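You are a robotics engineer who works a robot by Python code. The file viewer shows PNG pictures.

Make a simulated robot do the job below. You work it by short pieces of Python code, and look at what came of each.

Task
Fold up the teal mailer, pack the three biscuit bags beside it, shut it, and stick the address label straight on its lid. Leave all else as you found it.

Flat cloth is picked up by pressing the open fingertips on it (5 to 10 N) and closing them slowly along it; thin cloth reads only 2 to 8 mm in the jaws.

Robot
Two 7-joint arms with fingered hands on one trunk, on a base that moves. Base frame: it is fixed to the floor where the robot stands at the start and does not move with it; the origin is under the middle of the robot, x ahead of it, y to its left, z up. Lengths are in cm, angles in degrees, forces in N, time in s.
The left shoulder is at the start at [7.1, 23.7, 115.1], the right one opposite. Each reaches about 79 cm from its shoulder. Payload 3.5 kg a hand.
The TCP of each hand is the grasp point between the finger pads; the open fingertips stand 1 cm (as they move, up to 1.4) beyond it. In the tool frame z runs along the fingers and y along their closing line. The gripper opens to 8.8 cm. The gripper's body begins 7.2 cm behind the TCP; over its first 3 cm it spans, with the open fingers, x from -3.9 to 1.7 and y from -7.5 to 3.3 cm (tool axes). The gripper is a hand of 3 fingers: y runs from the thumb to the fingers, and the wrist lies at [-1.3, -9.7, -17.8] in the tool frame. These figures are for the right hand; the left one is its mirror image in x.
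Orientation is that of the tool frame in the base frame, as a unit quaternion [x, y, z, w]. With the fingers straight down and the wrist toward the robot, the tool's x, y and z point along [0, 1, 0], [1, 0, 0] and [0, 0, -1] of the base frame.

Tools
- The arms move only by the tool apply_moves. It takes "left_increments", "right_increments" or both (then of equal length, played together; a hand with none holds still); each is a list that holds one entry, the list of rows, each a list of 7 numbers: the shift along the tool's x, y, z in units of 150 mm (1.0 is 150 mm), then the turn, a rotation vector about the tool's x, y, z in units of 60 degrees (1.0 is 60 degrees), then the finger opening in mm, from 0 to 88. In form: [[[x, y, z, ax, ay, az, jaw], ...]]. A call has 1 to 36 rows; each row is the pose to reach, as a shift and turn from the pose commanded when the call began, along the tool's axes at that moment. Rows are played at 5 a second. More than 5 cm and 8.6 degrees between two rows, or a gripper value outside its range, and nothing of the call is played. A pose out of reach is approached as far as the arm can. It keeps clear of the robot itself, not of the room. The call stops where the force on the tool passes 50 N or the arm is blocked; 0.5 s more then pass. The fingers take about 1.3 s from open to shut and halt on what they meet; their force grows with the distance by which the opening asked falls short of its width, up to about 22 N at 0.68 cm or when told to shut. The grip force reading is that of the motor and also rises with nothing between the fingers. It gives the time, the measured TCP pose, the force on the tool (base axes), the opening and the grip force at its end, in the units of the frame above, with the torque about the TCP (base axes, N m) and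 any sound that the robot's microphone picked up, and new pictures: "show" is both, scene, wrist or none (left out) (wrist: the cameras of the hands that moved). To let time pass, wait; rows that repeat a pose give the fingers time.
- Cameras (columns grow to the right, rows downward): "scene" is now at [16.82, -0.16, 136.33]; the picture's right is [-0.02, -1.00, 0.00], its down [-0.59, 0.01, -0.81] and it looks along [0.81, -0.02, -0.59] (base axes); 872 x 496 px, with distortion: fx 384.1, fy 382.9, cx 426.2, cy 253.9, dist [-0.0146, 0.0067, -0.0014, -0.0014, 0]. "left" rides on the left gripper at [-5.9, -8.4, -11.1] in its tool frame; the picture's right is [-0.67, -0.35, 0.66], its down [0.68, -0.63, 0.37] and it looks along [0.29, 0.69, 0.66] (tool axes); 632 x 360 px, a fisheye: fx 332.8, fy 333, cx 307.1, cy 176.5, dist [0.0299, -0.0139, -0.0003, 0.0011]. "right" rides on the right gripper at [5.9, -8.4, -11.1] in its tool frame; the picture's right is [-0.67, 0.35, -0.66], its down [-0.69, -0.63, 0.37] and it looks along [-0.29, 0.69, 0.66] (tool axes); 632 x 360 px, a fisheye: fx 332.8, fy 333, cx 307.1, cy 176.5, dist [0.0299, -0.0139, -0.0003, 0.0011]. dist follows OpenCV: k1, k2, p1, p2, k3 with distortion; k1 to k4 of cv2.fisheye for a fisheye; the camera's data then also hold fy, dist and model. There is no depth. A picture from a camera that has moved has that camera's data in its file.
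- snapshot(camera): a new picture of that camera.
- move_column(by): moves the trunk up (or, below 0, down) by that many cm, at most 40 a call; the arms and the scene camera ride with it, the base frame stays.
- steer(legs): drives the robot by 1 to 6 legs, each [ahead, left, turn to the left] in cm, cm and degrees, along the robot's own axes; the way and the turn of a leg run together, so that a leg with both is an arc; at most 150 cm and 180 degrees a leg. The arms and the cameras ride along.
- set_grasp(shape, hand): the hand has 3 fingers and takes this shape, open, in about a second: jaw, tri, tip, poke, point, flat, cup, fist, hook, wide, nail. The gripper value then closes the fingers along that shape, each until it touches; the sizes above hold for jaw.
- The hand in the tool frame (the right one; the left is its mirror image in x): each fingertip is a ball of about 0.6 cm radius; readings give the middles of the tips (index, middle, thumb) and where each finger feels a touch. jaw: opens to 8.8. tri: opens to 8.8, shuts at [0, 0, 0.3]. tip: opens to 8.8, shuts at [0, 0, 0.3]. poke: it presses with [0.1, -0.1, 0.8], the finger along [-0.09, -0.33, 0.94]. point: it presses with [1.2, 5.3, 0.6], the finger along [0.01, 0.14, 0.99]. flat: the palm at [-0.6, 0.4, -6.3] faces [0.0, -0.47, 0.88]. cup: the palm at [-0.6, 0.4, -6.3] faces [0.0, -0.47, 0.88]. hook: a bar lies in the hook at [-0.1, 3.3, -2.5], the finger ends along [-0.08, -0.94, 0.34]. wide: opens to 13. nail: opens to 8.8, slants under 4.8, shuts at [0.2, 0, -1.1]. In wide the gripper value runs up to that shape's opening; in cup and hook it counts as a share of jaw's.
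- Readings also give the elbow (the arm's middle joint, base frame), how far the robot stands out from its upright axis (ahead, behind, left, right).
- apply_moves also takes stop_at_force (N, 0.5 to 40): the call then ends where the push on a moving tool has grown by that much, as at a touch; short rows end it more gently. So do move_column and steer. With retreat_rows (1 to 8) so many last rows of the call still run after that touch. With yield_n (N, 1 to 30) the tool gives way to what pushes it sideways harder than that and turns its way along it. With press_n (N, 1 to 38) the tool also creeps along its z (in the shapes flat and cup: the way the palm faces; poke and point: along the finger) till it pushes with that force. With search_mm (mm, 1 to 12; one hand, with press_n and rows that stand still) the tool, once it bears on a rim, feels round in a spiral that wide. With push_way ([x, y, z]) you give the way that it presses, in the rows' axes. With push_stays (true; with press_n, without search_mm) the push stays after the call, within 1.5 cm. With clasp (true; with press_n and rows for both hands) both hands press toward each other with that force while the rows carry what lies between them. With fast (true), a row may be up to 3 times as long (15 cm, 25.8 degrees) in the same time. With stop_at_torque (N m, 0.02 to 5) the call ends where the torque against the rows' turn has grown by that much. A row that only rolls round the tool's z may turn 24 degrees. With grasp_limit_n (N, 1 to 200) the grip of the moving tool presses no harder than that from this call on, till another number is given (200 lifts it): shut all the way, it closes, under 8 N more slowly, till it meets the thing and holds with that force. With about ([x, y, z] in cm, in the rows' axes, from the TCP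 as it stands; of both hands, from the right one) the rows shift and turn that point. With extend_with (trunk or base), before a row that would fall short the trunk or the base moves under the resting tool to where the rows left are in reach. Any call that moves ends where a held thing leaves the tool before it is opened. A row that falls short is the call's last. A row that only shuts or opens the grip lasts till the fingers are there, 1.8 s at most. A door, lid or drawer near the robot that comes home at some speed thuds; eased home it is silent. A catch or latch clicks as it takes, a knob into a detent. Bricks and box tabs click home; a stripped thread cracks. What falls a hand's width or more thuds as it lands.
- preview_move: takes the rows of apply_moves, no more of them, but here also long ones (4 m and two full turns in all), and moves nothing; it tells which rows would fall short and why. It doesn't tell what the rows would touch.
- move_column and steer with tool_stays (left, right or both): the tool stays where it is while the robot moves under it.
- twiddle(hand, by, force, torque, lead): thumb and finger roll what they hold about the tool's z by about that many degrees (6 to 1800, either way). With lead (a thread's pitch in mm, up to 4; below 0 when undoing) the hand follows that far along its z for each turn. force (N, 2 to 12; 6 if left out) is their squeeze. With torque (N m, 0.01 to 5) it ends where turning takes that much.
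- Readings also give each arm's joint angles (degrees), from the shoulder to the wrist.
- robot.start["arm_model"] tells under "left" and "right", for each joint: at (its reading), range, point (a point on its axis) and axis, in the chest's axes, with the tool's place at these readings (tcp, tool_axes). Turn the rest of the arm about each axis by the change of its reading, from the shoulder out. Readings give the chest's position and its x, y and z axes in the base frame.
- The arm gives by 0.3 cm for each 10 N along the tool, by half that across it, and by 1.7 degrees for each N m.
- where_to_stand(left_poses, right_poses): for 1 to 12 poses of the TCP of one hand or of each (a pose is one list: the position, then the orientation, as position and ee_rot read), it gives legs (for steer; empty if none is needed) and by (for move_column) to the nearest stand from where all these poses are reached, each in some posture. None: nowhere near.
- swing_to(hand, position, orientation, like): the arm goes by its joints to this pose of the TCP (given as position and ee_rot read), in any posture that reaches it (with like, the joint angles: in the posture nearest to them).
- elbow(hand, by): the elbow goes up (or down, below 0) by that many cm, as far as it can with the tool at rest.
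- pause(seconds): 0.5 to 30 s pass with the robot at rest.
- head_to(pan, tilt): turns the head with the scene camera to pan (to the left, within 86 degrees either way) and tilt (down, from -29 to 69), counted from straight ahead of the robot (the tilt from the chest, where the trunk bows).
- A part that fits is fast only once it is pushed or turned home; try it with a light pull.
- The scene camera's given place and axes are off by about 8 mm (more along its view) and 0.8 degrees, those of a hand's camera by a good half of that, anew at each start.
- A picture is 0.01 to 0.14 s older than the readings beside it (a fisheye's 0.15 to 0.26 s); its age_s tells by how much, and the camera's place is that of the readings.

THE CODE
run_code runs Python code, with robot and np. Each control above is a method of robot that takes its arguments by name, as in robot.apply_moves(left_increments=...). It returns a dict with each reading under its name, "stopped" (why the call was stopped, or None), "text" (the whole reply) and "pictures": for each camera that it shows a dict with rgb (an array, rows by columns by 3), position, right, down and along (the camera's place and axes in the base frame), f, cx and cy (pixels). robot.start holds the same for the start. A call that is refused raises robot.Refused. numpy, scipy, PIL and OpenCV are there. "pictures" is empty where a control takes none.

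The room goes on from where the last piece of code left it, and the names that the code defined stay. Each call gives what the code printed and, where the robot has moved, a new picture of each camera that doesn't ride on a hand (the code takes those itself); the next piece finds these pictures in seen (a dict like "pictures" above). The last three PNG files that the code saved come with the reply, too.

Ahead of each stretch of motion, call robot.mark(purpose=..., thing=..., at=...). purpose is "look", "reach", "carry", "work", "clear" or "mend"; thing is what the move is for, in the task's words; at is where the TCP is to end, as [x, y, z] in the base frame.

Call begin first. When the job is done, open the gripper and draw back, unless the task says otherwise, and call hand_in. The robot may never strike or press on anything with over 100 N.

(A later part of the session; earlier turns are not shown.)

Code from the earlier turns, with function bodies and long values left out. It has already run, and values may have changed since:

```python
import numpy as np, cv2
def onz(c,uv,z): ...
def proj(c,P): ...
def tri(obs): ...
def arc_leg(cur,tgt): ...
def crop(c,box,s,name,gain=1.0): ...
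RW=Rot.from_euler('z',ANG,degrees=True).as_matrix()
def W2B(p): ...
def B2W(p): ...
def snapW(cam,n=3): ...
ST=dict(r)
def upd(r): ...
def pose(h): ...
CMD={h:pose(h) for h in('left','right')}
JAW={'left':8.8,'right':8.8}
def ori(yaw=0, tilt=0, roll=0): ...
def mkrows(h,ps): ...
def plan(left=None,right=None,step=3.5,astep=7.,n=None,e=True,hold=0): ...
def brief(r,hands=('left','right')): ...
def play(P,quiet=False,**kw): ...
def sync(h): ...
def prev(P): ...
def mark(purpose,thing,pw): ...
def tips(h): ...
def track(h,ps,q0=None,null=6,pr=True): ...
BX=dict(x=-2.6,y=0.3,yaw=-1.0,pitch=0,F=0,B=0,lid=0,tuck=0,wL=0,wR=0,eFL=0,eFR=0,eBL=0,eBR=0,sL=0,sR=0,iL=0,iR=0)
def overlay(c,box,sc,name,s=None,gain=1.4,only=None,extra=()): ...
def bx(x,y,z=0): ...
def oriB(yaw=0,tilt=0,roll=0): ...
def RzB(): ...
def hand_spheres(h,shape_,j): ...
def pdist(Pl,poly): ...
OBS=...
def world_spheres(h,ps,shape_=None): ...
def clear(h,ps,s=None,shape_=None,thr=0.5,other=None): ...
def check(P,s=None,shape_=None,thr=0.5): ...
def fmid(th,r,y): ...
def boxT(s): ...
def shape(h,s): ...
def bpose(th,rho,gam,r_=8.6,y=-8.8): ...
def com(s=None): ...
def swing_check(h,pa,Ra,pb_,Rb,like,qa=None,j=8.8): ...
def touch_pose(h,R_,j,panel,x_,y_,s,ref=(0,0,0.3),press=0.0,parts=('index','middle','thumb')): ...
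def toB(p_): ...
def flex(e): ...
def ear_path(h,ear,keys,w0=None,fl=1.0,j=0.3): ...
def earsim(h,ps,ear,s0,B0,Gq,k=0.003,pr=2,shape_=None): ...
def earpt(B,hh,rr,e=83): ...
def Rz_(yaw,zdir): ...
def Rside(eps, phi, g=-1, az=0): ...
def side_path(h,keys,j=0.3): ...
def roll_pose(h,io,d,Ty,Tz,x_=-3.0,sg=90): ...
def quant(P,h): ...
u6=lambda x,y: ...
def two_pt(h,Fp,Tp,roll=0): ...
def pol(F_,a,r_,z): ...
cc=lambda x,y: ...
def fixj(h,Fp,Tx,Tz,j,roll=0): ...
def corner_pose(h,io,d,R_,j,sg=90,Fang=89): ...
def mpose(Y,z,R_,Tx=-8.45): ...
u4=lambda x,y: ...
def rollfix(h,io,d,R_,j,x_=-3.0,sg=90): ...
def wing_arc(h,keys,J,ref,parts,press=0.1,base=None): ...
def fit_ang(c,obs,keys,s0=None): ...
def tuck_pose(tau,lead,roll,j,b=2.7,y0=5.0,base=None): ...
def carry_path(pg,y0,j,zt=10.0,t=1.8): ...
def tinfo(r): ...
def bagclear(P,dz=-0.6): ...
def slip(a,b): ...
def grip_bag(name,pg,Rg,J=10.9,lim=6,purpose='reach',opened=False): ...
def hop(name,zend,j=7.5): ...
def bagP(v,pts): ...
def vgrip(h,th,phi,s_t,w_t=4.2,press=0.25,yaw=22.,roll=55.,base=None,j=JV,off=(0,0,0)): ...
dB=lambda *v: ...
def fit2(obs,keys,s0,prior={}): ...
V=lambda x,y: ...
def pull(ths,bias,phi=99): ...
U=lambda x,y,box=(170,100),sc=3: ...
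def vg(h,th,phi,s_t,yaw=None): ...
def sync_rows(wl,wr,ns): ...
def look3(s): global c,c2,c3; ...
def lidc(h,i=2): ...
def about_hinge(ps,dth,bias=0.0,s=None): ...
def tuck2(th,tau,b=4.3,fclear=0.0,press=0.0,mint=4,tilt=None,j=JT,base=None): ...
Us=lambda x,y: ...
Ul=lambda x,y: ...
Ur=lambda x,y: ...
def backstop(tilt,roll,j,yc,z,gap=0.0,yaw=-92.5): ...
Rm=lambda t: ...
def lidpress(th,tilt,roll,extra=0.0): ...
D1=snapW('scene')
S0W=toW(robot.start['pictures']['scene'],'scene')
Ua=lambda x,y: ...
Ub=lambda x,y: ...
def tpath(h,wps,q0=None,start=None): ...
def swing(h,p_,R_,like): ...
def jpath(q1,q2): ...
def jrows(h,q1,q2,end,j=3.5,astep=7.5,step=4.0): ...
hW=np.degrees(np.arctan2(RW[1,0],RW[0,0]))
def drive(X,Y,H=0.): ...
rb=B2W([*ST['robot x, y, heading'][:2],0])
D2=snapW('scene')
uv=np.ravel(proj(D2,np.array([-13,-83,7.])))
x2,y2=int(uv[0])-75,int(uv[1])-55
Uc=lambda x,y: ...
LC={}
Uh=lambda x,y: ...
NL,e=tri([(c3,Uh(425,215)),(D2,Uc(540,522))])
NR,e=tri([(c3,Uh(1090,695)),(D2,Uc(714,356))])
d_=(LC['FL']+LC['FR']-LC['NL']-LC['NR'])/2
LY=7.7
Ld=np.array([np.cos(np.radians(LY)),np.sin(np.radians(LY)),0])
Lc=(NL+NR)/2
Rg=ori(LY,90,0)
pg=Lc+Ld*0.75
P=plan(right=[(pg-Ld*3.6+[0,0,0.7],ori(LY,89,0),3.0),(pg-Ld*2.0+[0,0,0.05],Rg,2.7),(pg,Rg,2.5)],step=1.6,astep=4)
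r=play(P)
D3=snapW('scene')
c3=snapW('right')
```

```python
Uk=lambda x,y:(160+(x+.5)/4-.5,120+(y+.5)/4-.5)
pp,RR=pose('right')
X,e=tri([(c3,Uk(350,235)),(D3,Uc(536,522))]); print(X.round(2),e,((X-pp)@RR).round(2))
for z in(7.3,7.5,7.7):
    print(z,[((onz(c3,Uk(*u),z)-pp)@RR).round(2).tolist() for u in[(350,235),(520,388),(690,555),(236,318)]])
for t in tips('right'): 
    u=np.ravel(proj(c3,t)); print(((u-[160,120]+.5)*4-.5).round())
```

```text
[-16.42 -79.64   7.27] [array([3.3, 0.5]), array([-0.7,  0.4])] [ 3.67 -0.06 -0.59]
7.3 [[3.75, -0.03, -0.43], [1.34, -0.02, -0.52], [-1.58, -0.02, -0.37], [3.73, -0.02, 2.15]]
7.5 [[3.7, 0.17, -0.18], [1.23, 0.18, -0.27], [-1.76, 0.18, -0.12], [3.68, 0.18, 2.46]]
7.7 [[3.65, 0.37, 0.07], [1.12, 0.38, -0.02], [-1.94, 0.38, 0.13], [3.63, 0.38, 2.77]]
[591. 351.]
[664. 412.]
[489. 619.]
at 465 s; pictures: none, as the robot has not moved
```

```python
p0,R0=CMD['right']; p1=p0+Ld*0.4+[0,0,0.08]
P={'right':[(p0+(p1-p0)*0.6,R0,2.0),(p1,R0,1.3),(p1,R0,0.0),(p1,R0,0.0)]}
mark('work','pinch the address label',p1)
r=play(P,grasp_limit_n=12); tinfo(r)
D3=snapW('scene'); c3=snapW('right')
crop(D3,(x2,y2,x2+160,y2+120),7,'a.png',1.2); crop(c3,(160,120,480,360),4,'c.png',1.3)
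```

```text
t 467.4 stopped: None
  right W [-14.98 -83.19   7.51] err [-0.06 -0.07 -0.09] 0.2 F [1.4 0.5 2. ] T [ 0.01 -0.04  0.02] open 0.01 grip 12.4 q [-5, 21, 18, 78, -24, 73, 15]
   left_mean force : [-0.27, 0.28, 0.11]
   right_mean force : [-0.38, -0.24, 2.19]
   right_touch : [[0.4, 0.07, 0.34], [-0.93, 0.05, 0.38], [-0.05, 0.02, 0.11]]
   right joints allow a turn about the tool's z of : [90.0, -190.0]
   stops so far : 1, the hardest at 51 N
 tool tips [[0.43, 0.4, 0.32], [-0.9, 0.56, 0.2], [0.03, -0.39, 0.14]] z [7.91 8.07 7.12]
at 467 s; pictures: scene, a.png, c.png
```

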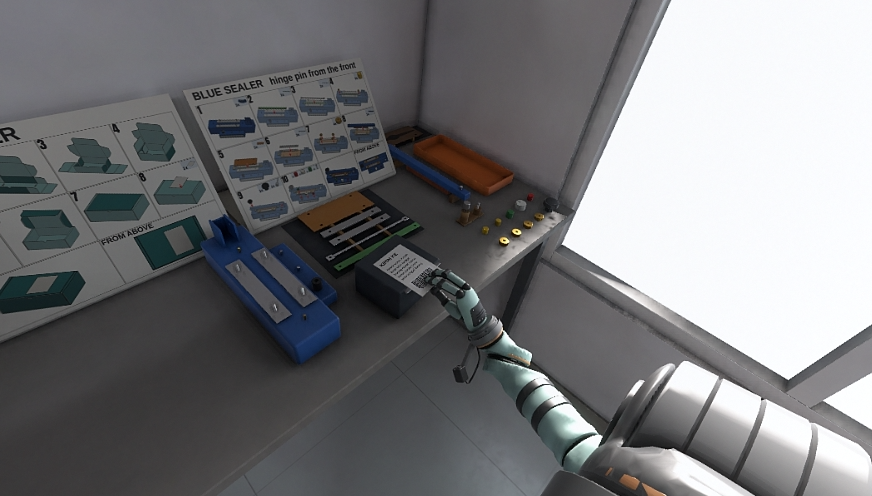

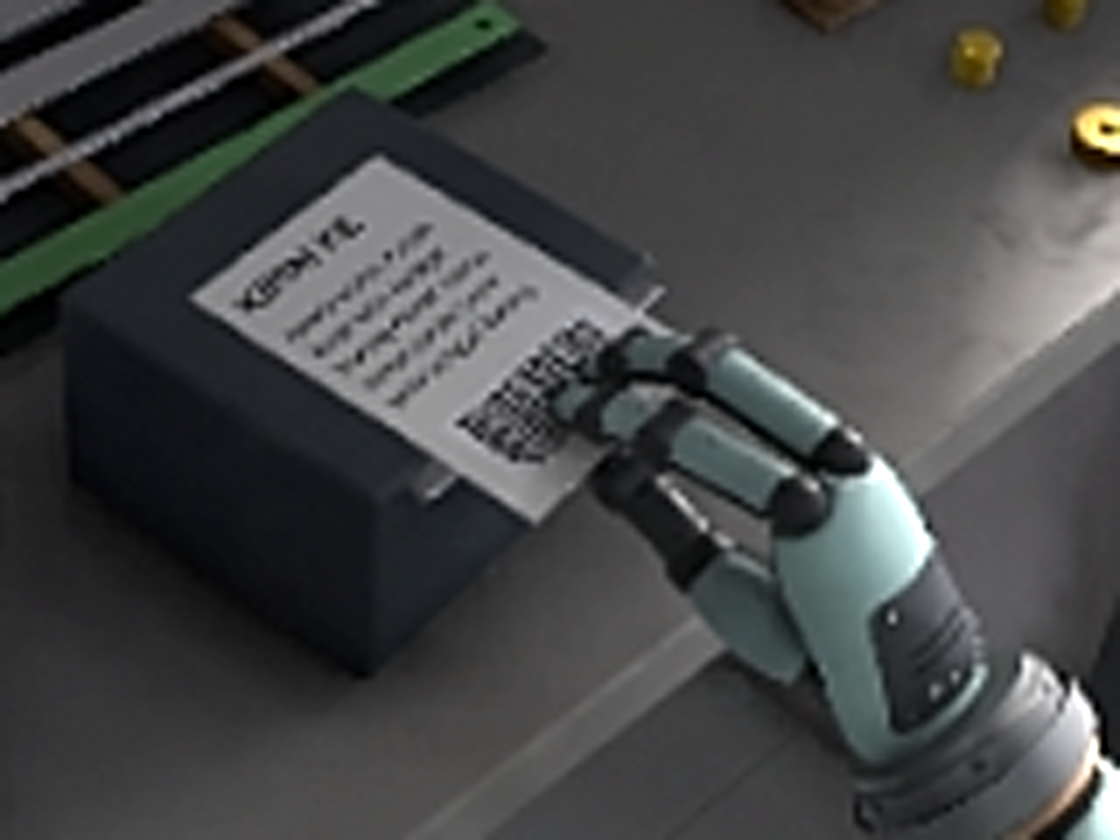

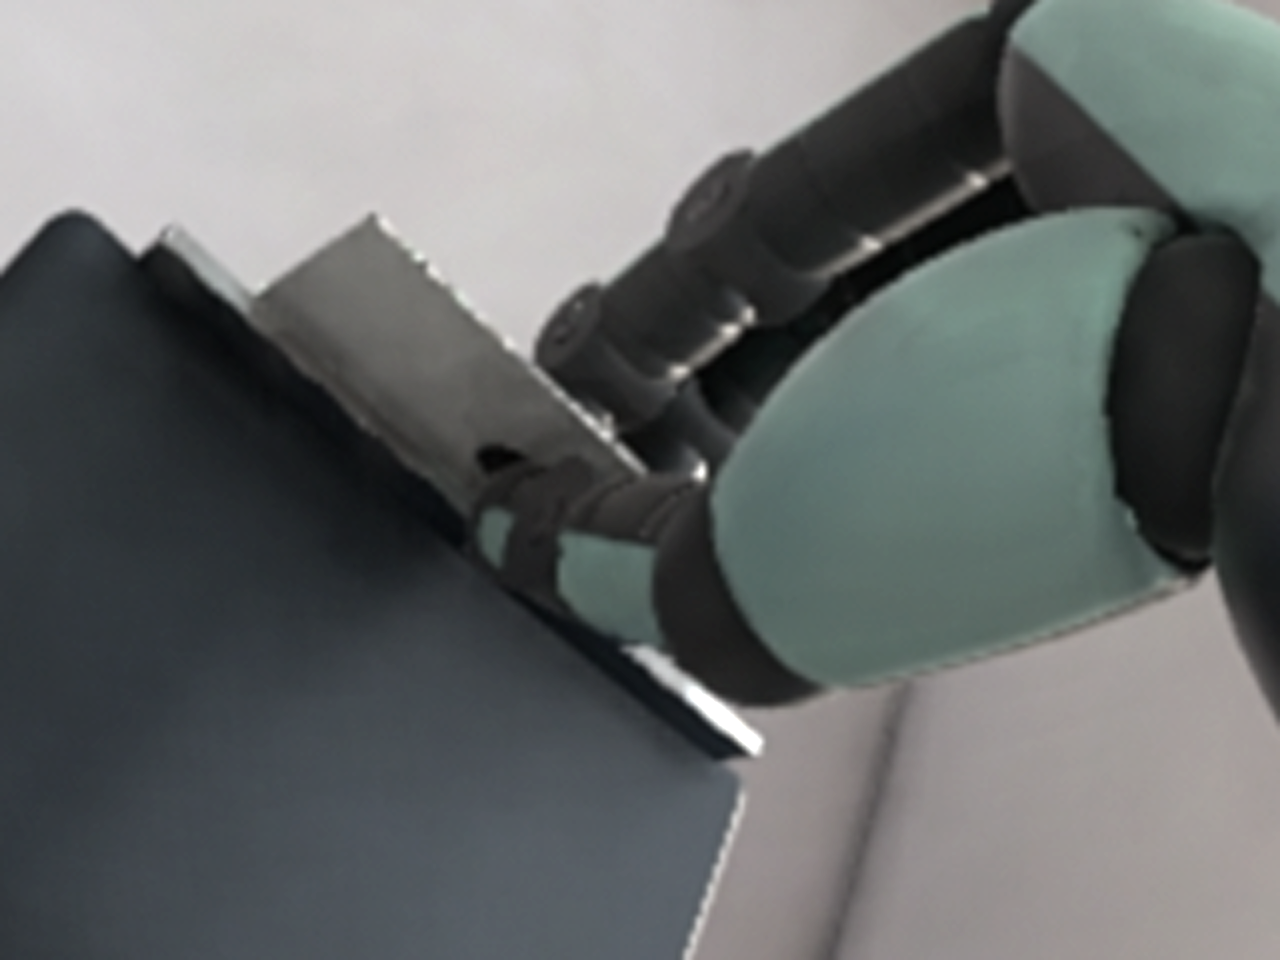

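```python
p0,R0=CMD['right']
P={'right':[(p0-Ld*a_+[0,0,b_],R0,0.0) for a_,b_ in[(0.2,0.12),(0.6,0.25),(1.1,0.42),(1.7,0.7),(2.3,1.1),(2.8,1.6),(3.1,2.1)]]}
mark('carry','address label',P['right'][-1][0])
r=play(P,stop_at_force=9); tinfo(r)
D4=snapW('scene'); c3=snapW('right')
crop(D4,(x2,y2,x2+160,y2+120),7,'a.png',1.2); crop(c3,(100,120,420,360),4,'c.png',1.3)
```

```text
t 468.6 stopped: stopped in row 4 (right hand): the force on the tool changed by as much as was asked; the commanded pose now lies on the row's line, as far along as the tool got
  right W [-15.37 -83.27   7.6 ] err [ 2.62  0.27 -2.1 ] 0.2 F [-4.1 -0.9  2.8] T [-0.01 -0.    0.01] open 0.01 grip 11.8 q [-6, 21, 18, 78, -24, 73, 15]
   right_touch : [[0.39, -0.04, 0.29], [-1.01, -0.03, 0.25], [0.0, -0.1, 0.21]]
   right joints allow a turn about the tool's z of : [90.0, -190.0]
   stops so far : 1, the hardest at 51 N
   stopped in row 4 (right hand) : the force on the tool changed by as much as was asked; the commanded pose now lies on the row's line, as far along as the tool got
 tool tips [[0.42, 0.33, 0.35], [-0.96, 0.42, 0.27], [-0.02, -0.48, 0.22]] z [7.93 8.02 7.12]
at 469 s; pictures: scene, a.png, c.png
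```

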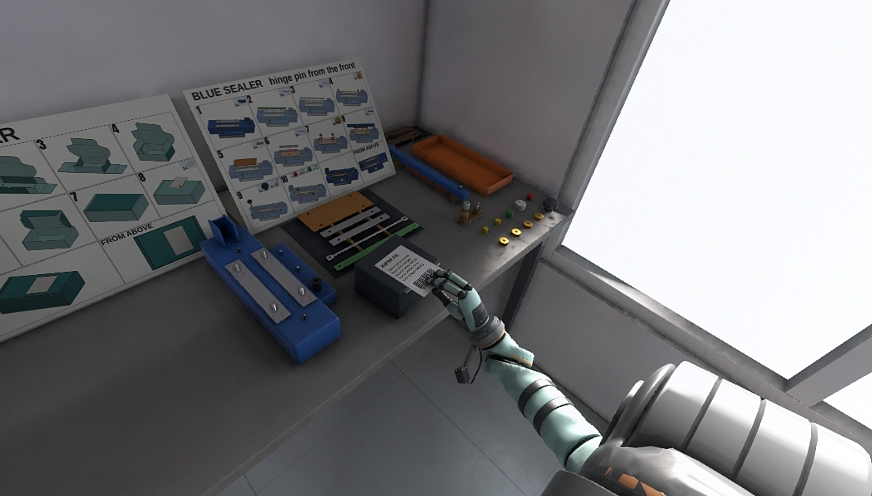

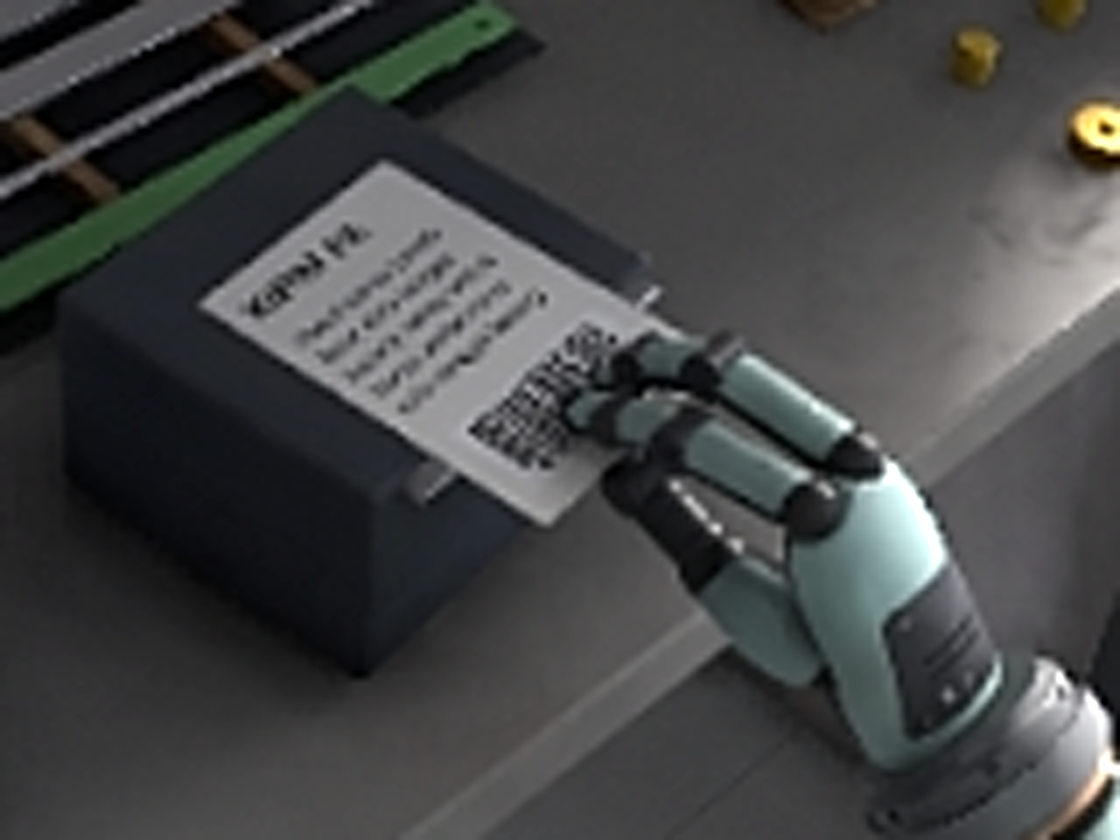

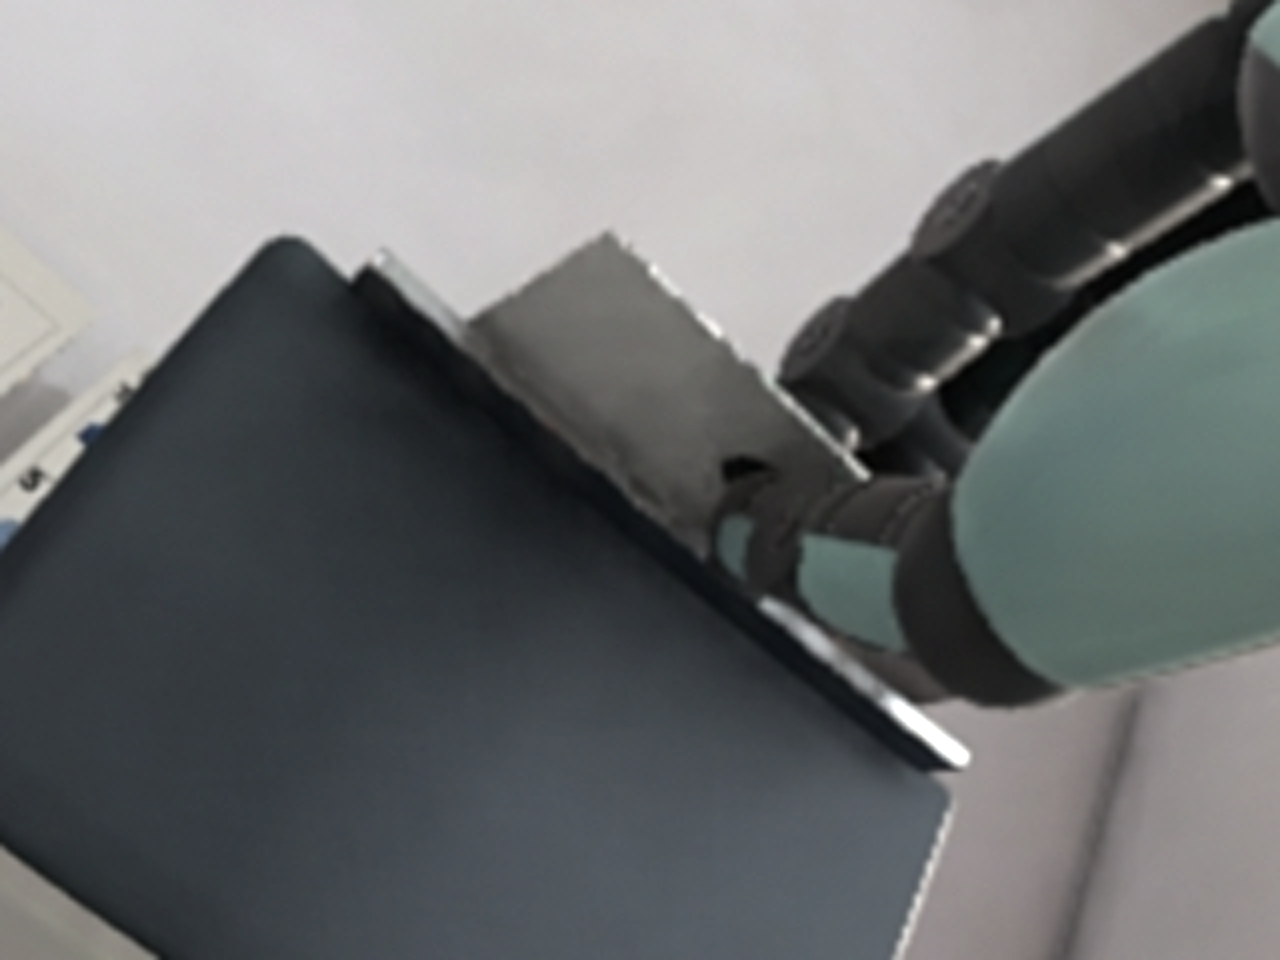

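```python
p0,R0=CMD['right']; print(p0)
P={'right':[(p0-Ld*a_+[0,0,b_],R0,0.0) for a_,b_ in[(0.1,0.2),(0.2,0.5),(0.3,0.9),(0.4,1.4),(0.55,1.9),(0.7,2.4),(0.9,2.9)]]}
mark('carry','address label',P['right'][-1][0])
r=play(P,stop_at_force=12); tinfo(r)
D4=snapW('scene'); c3=snapW('right')
crop(D4,(x2,y2,x2+160,y2+120),7,'a.png',1.2); crop(c3,(100,120,420,360),4,'c.png',1.3)
```

```text
[-15.24500573 -83.24726346   7.5578614 ]
t 470.5 stopped: None
  right W [-16.12 -83.49  10.42] err [ 0.02 -0.12 -0.04] 0.5 F [-0.5  1.   0.1] T [-0.01 -0.03  0.02] open 0.01 grip 11.7 q [-9, 21, 19, 86, -21, 68, 18]
   right_touch : [[0.49, 0.01, 0.22], [-0.94, 0.01, 0.19], [0.04, -0.15, 0.21]]
   right joints allow a turn about the tool's z of : [90.0, -190.0]
   stops so far : 1, the hardest at 51 N
 tool tips [[0.44, 0.21, 0.34], [-0.96, 0.42, 0.27], [-0.02, -0.48, 0.22]] z [10.63 10.84  9.94]
at 470 s; pictures: scene, a.png, c.png
```

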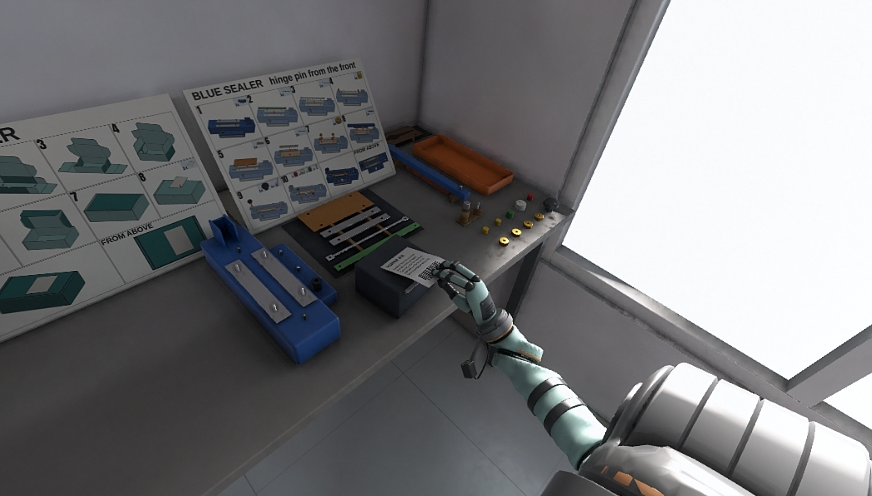

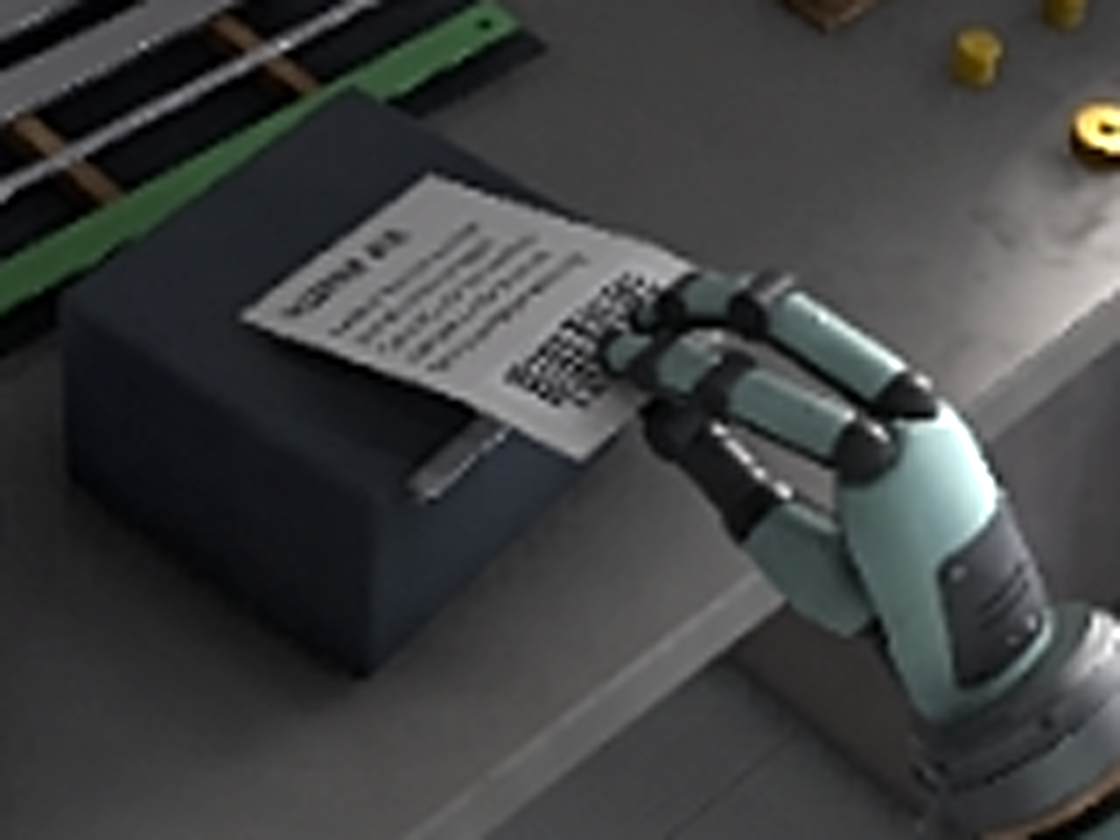

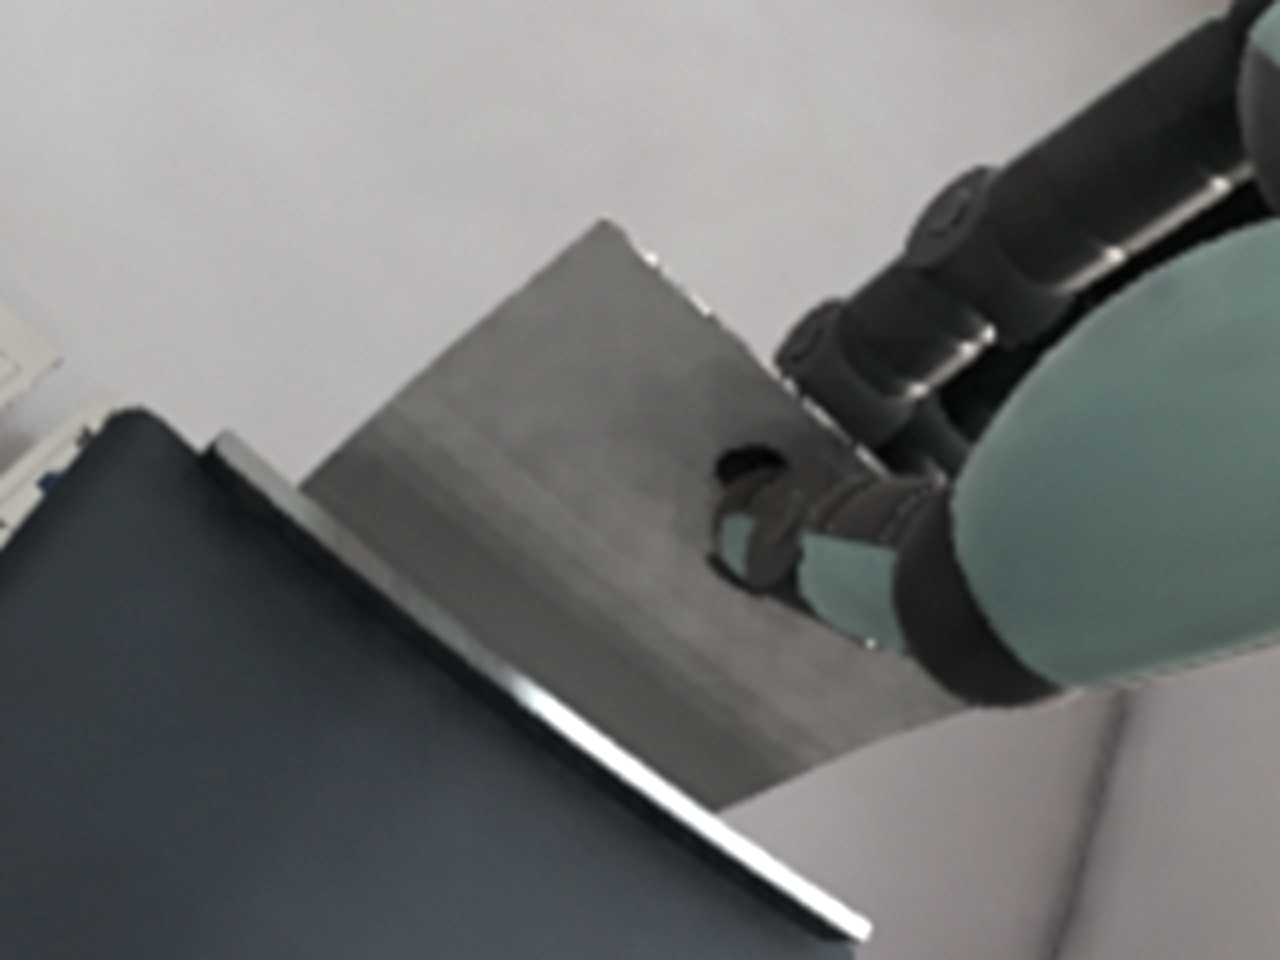

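```python
p0,R0=CMD['right']
P=plan(right=[(p0+[-0.6,0,3.5],R0,0.0),(p0+[-0.5,1.0,9.5],ori(1.0,90,0),0.0)],step=2.0,astep=3.)
r=prev(P); assert 'every row is in reach' in r['text']
mark('carry','address label',P['right'][-1][0])
r=play(P); tinfo(r)
D5=snapW('scene'); c3=snapW('right')
crop(D5,(x2+10,y2-30,x2+170,y2+90),7,'a.png',1.2); crop(c3,(100,120,420,360),4,'c.png',1.3)
```

```text
every row is in reach
right fingertips at the last pose, as now bent (base frame): [[49.8, -28.2, 98.2], [49.3, -29.6, 98.3], [49.5, -28.6, 97.4]]
t 472.0 stopped: None
  right W [-16.66 -82.21  20.08] err [-0.02  0.16  0.12] 0.2 F [ 0.4 -0.1 -0.9] T [-0.   -0.02  0.  ] open 0.01 grip 12.2 q [-14, 18, 24, 112, -13, 41, 25]
   right_touch : [[0.42, 0.0, 0.22], [-0.86, 0.04, 0.24], [-0.02, -0.05, 0.22]]
   right joints allow a turn about the tool's z of : [60.0, -150.0]
   stops so far : 1, the hardest at 51 N
 tool tips [[0.38, 0.27, 0.35], [-0.89, 0.41, 0.34], [-0.02, -0.48, 0.22]] z [20.35 20.49 19.6 ]
at 472 s; pictures: scene, a.png, c.png
```

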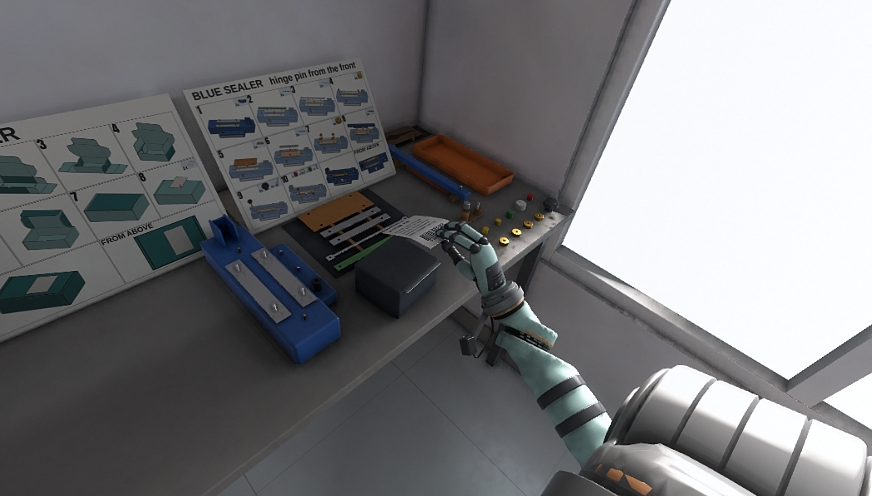

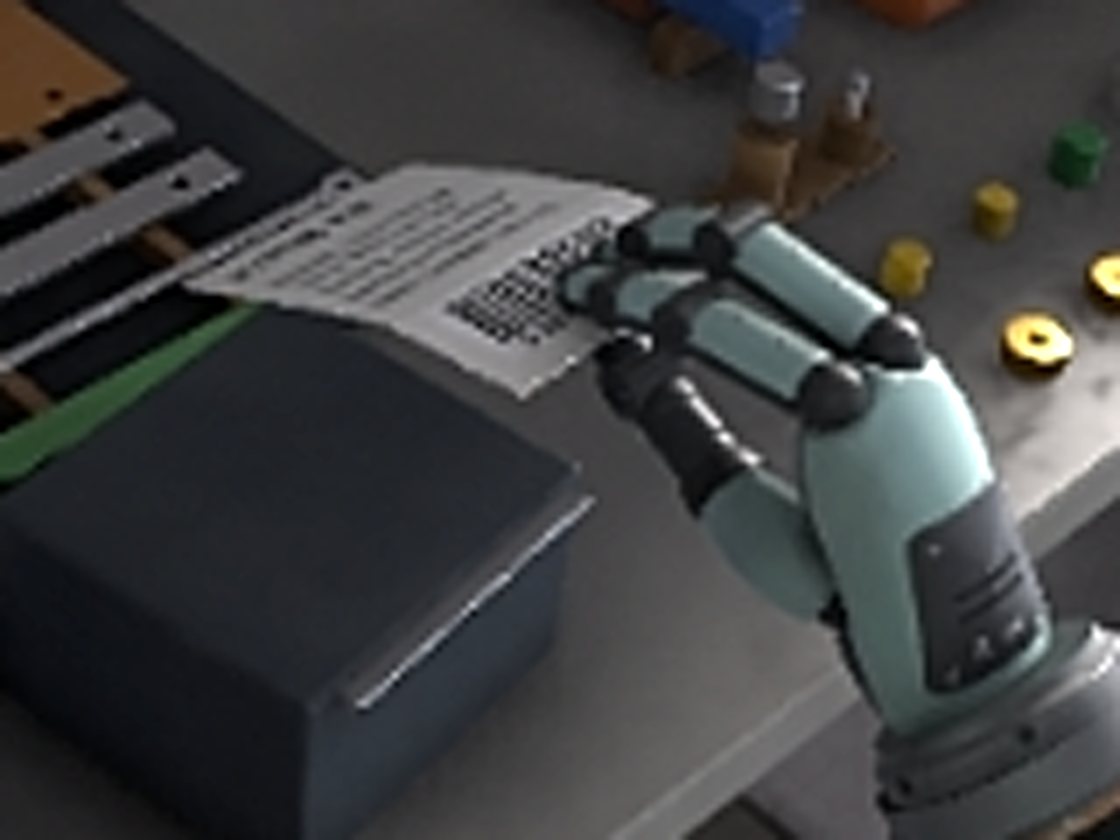

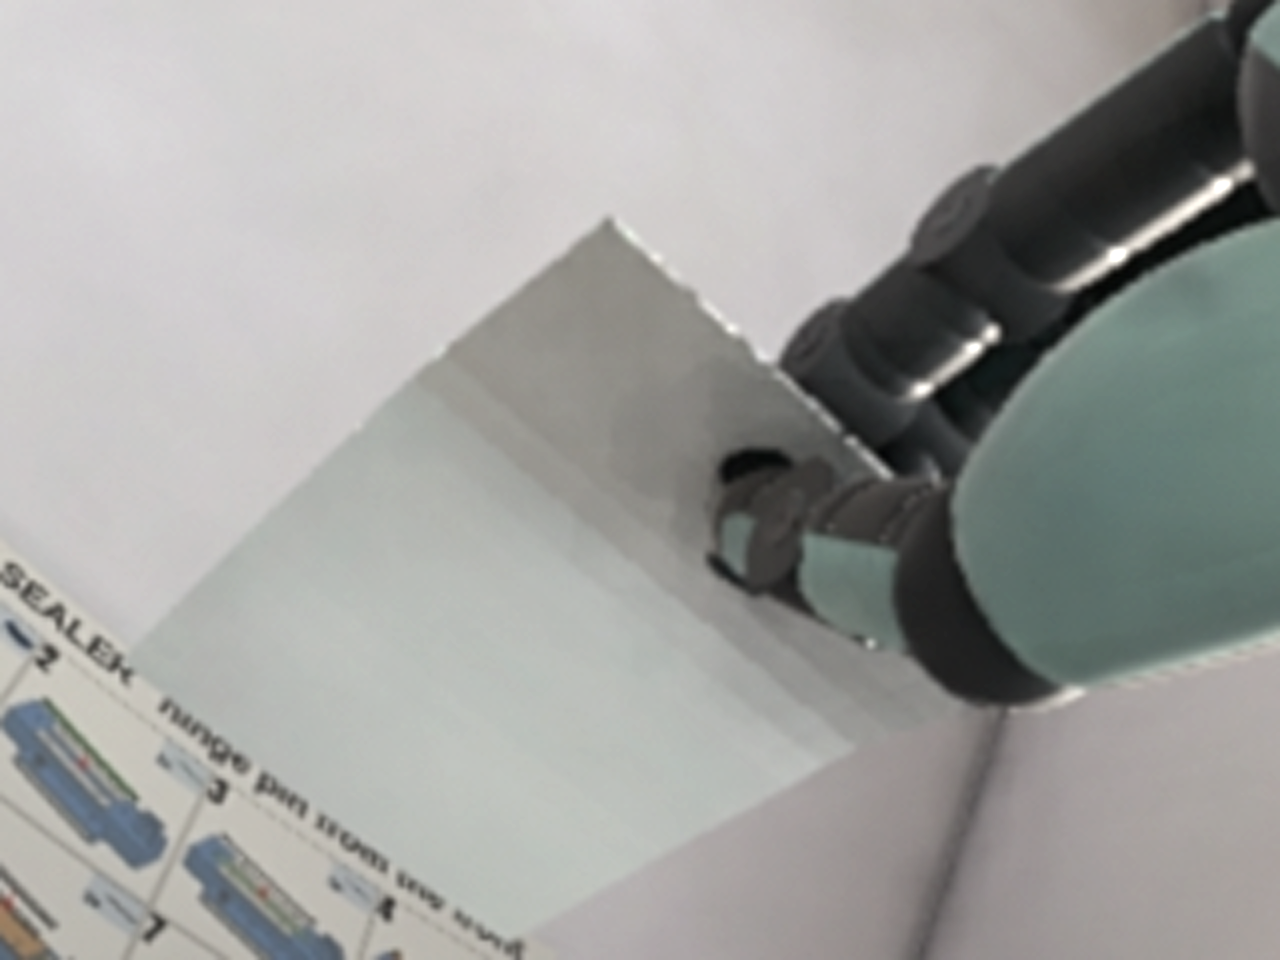

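```python
Uk=lambda x,y:(100+(x+.5)/4-.5,120+(y+.5)/4-.5)
Ue=lambda x,y:(x2+10+(x+.5)/7-.5,y2-30+(y+.5)/7-.5)
pp,RR=pose('right'); LT={}
for n,a_,b_ in[('NL',(610,215),(522,398)),('FL',(122,650),(183,286)),('FR',(530,935),(410,163)),('bendL',(440,358),(385,325)),('bendR',(900,728),(590,180))]:
    X,e=tri([(c3,Uk(*a_)),(D5,Ue(*b_))]); LT[n]=(X-pp)@RR; print(n,LT[n].round(2),e)
q0=np.array(ST['right_joint angles'],float); rb=B2W([*ST['robot x, y, heading'][:2],0])
for Ys in(6,12,18,24):
    sh=np.array([0,rb[1]-Ys,0]); print('stand',Ys)
    q4,_=tpath('right',[(bx(-9,-8,17)+sh,oriB(0,85,0),0),(bx(-5,-1,14)+sh,oriB(0,82,0),0),(bx(-4.5,-1,10.0)+sh,oriB(0,75,0),0),(bx(-9,-1,11.0)+sh,oriB(0,75,0),0)])
    q5,_=tpath('left',[(bx(4,2,14)+sh,oriB(-90,5,0),4),(bx(4.5,-1,8)+sh,oriB(-90,0,0),4),(bx(-4,-1,8)+sh,oriB(-90,0,0),4)])
```

```text
NL [ 3.72 -0.09 -0.93] [array([4.6, 0.7]), array([-1.2,  0.5])]
FL [ 3.78 -3.92  9.57] [array([2.3, 0.3]), array([-0.6,  0.5])]
FR [-3.99 -3.89  9.57] [array([-0.9, -0.1]), array([ 0.3, -0.1])]
bendL [ 3.76 -0.47  2.84] [array([-0.7, -0.1]), array([ 0.2, -0.1])]
bendR [-3.89 -0.39  3.14] [array([-9.8, -1.3]), array([ 3.3, -0.4])]
stand 6
right maxerr 0.26 qend [-10. -19. -35.  94.  13.  41. -64.] min [-19. -21. -35.  86. -27.  30. -64.] max [ -1.  16.  22. 124.  13.  42.  24.] elbow [-58. -52.   9.]
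left maxerr 0.0 qend [ 55.  32. -42.  90. 103. -87. -12.] min [ 41.  25. -42.  63. 103. -98. -29.] max [ 65.  71. -15. 103. 142. -87. -12.] elbow [-27.  -5.  21.]
stand 12
right maxerr 0.15 qend [-16. -19. -27. 103.  -3.  32. -41.] min [-17. -21. -27.  95. -27.  29. -41.] max [ -6.  16.  22. 124.  -3.  40.  24.] elbow [-61. -52.  10.]
left maxerr 0.0 qend [ 59.  25. -46.  85.  98. -84.  -9.] min [ 41.  17. -46.  56.  98. -98. -28.] max [ 69.  71. -15. 104. 142. -84.  -9.] elbow [-25. -10.  21.]
stand 18
right maxerr 0.0 qend [-19. -18. -18. 109. -20.  28. -17.] min [-19. -20. -18. 101. -26.  28. -17.] max [ -9.  16.  22. 123. -13.  40.  24.] elbow [-62. -53.  10.]
left maxerr 0.0 qend [ 64.  16. -49.  77.  95. -81.  -8.] min [ 40.   8. -49.  45.  95. -98. -30.] max [ 75.  71. -15. 104. 142. -81.  -8.] elbow [-24. -15.  22.]
stand 24
right maxerr 0.0 qend [-18. -12. -11. 113. -22.  25.  -5.] min [-18. -13. -11. 106. -25.  25.  -5.] max [ -8.  17.  22. 121. -13.  39.  24.] elbow [-62. -56.   9.]
left maxerr 0.01 qend [ 69.   7. -50.  66.  92. -78.  -9.] min [ 40.  -8. -50.  12.  92. -97. -45.] max [ 88.  72. -15. 105. 142. -74.  -8.] elbow [-24. -21.  24.]
at 472 s; pictures: none, as the robot has not moved
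```

```python
for Xs,Ys in[(-57.1,10),(-57.1,16),(-60,12),(-60,18),(-62,15)]:
    sh=np.array([rb[0]-Xs,rb[1]-Ys,0]); print('stand',Xs,Ys)
    wr=[(bx(-9,-8,17)+sh,oriB(0,85,0),0),(bx(-4,-1,14)+sh,oriB(0,82,0),0),(bx(-4.2,-1,9.2)+sh,oriB(0,66,0),0),(bx(-10,-1,12.0)+sh,oriB(0,66,0),0),(bx(-14,-10,16.0)+sh,oriB(0,70,0),0)]
    wl=[(bx(4,6,17)+sh,oriB(-90,3,3),4),(bx(4.5,-1,8)+sh,oriB(-90,0,3),4),(bx(-4,-1,8)+sh,oriB(-90,0,3),4)]
    for h,w in(('right',wr),('left',wl)):
        P_=plan(**{h:w},step=4,astep=7)
        r=robot.preview_move(**{h+'_increments':mkrows(h,P_[h])}); print('  ',h,len(P_[h]),r['text'].split('\n')[0][:300]); track(h,P_[h])
```

```text
stand -57.1 10
   right 20 every row is in reach
right maxerr 0.75 qend [-26.  -8. -30. 128.  32.  14. -61.] min [-26. -21. -36.  94. -28.  14. -66.] max [ -4.  16.  22. 128.  32.  39.  23.] elbow [-66. -57.  11.]
   left 14 every row is in reach
left maxerr 0.0 qend [ 57.  28. -44.  90.  96. -83. -10.] min [ 41.  20. -44.  62.  96. -98. -28.] max [ 67.  71. -15. 103. 142. -83. -10.] elbow [-26.  -8.  21.]
stand -57.1 16
   right 18 every row is in reach
right maxerr 0.56 qend [-28.  -6. -19. 133.   1.   8. -18.] min [-28. -21. -26. 101. -27.   8. -26.] max [ -7.  16.  22. 133.   1.  39.  23.] elbow [-67. -59.  11.]
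   left 16 every row is in reach
left maxerr 0.0 qend [ 62.  20. -48.  83.  92. -80.  -8.] min [ 41.  12. -48.  53.  92. -98. -28.] max [ 71.  71. -15. 103. 142. -80.  -8.] elbow [-24. -13.  22.]
stand -60 12
   right 19 every row is in reach
right maxerr 1.11 qend [-21. -10. -23. 127.  31.   8. -54.] min [-22. -21. -29.  92. -27.   8. -60.] max [  1.  16.  22. 127.  31.  39.  23.] elbow [-64. -57.   9.]
   left 15 every row is in reach
left maxerr 0.0 qend [ 61.  23. -44.  79.  97. -83. -15.] min [ 42.  13. -44.  45.  97. -99. -36.] max [ 73.  71. -16. 102. 142. -83. -15.] elbow [-25. -11.  22.]
stand -60 18
   right 18 every row is in reach
right maxerr 0.24 qend [-21.  -5. -13. 131.  -7.   4.  -4.] min [-22. -21. -20.  99. -26.   4. -13.] max [ -1.  16.  22. 131.  -7.  39.  23.] elbow [-64. -60.   9.]
   left 16 every row is in reach
left maxerr 0.0 qend [ 66.  15. -47.  71.  93. -79. -14.] min [ 41.   2. -47.  26.  93. -98. -43.] max [ 81.  71. -15. 103. 142. -77. -14.] elbow [-24. -16.  23.]
stand -62 15
   right 19 every row is in reach
right maxerr 0.99 qend [-17.  -9. -16. 127.  17.   4. -33.] min [-18. -21. -22.  93. -26.   4. -41.] max [  4.  16.  22. 127.  17.  39.  23.] elbow [-62. -58.   9.]
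   left 16 every row is in reach
left maxerr 115.16 qend [ -64.  145.   88.    4.  162. -162. -170.] min [ -64.    1.  -37.    4.  105. -162. -170.] max [168. 145.  88. 102. 162. -78. -18.] elbow [-33.   3.  50.]
at 472 s; pictures: scene
```

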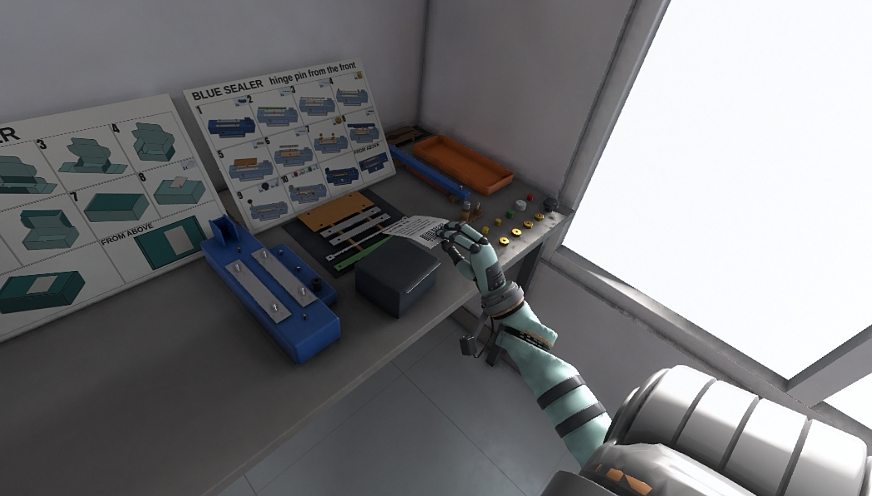

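```python
mark('carry','address label',CMD['right'][0]+[0,56.6,0])
r=robot.head_to(pan=0,tilt=45); upd(r)
r=drive(-57.5,17.0,0.0); JAW['right']=0.0
c=snapW('scene'); c2=snapW('left'); c3=snapW('right')
uv=np.ravel(proj(c,bx(0,0,7))); x3,y3=int(uv[0])-120,int(uv[1])-75; print(x3,y3)
overlay(c,(x3,y3,x3+240,y3+160),5,'a.png',BX); crop(c,(x3,y3,x3+240,y3+160),5,'b.png',1.4); crop(c3,(100,120,420,360),4,'c.png',1.3)
```

```text
[-0.7 56.6  0.6]
t 476.8 stopped: None
  left W [-13.73  44.83  22.97] err [0. 0. 0.] 0.0 F [ 0.2  0.5 -0.6] T [-0.02  0.03  0.  ] open 4.65 grip 0.1 q [37, 74, -11, 105, 144, -98, -24]
  right W [-16.99 -26.99  19.92] err [0. 0. 0.] 0.0 F [-0.1 -0.3  0.7] T [-0.01 -0.01  0.  ] open 0.01 grip 11.0 q [-14, 18, 24, 111, -13, 41, 24]
   right_touch : [[0.42, -0.07, 0.16], [-0.83, -0.03, 0.15], [0.03, -0.21, 0.15]]
   stops so far : 1, the hardest at 51 N
robot W [-57.4  16.1 -78. ] -0.3
337 179
at 477 s; pictures: scene, a.png, b.png, c.png
```

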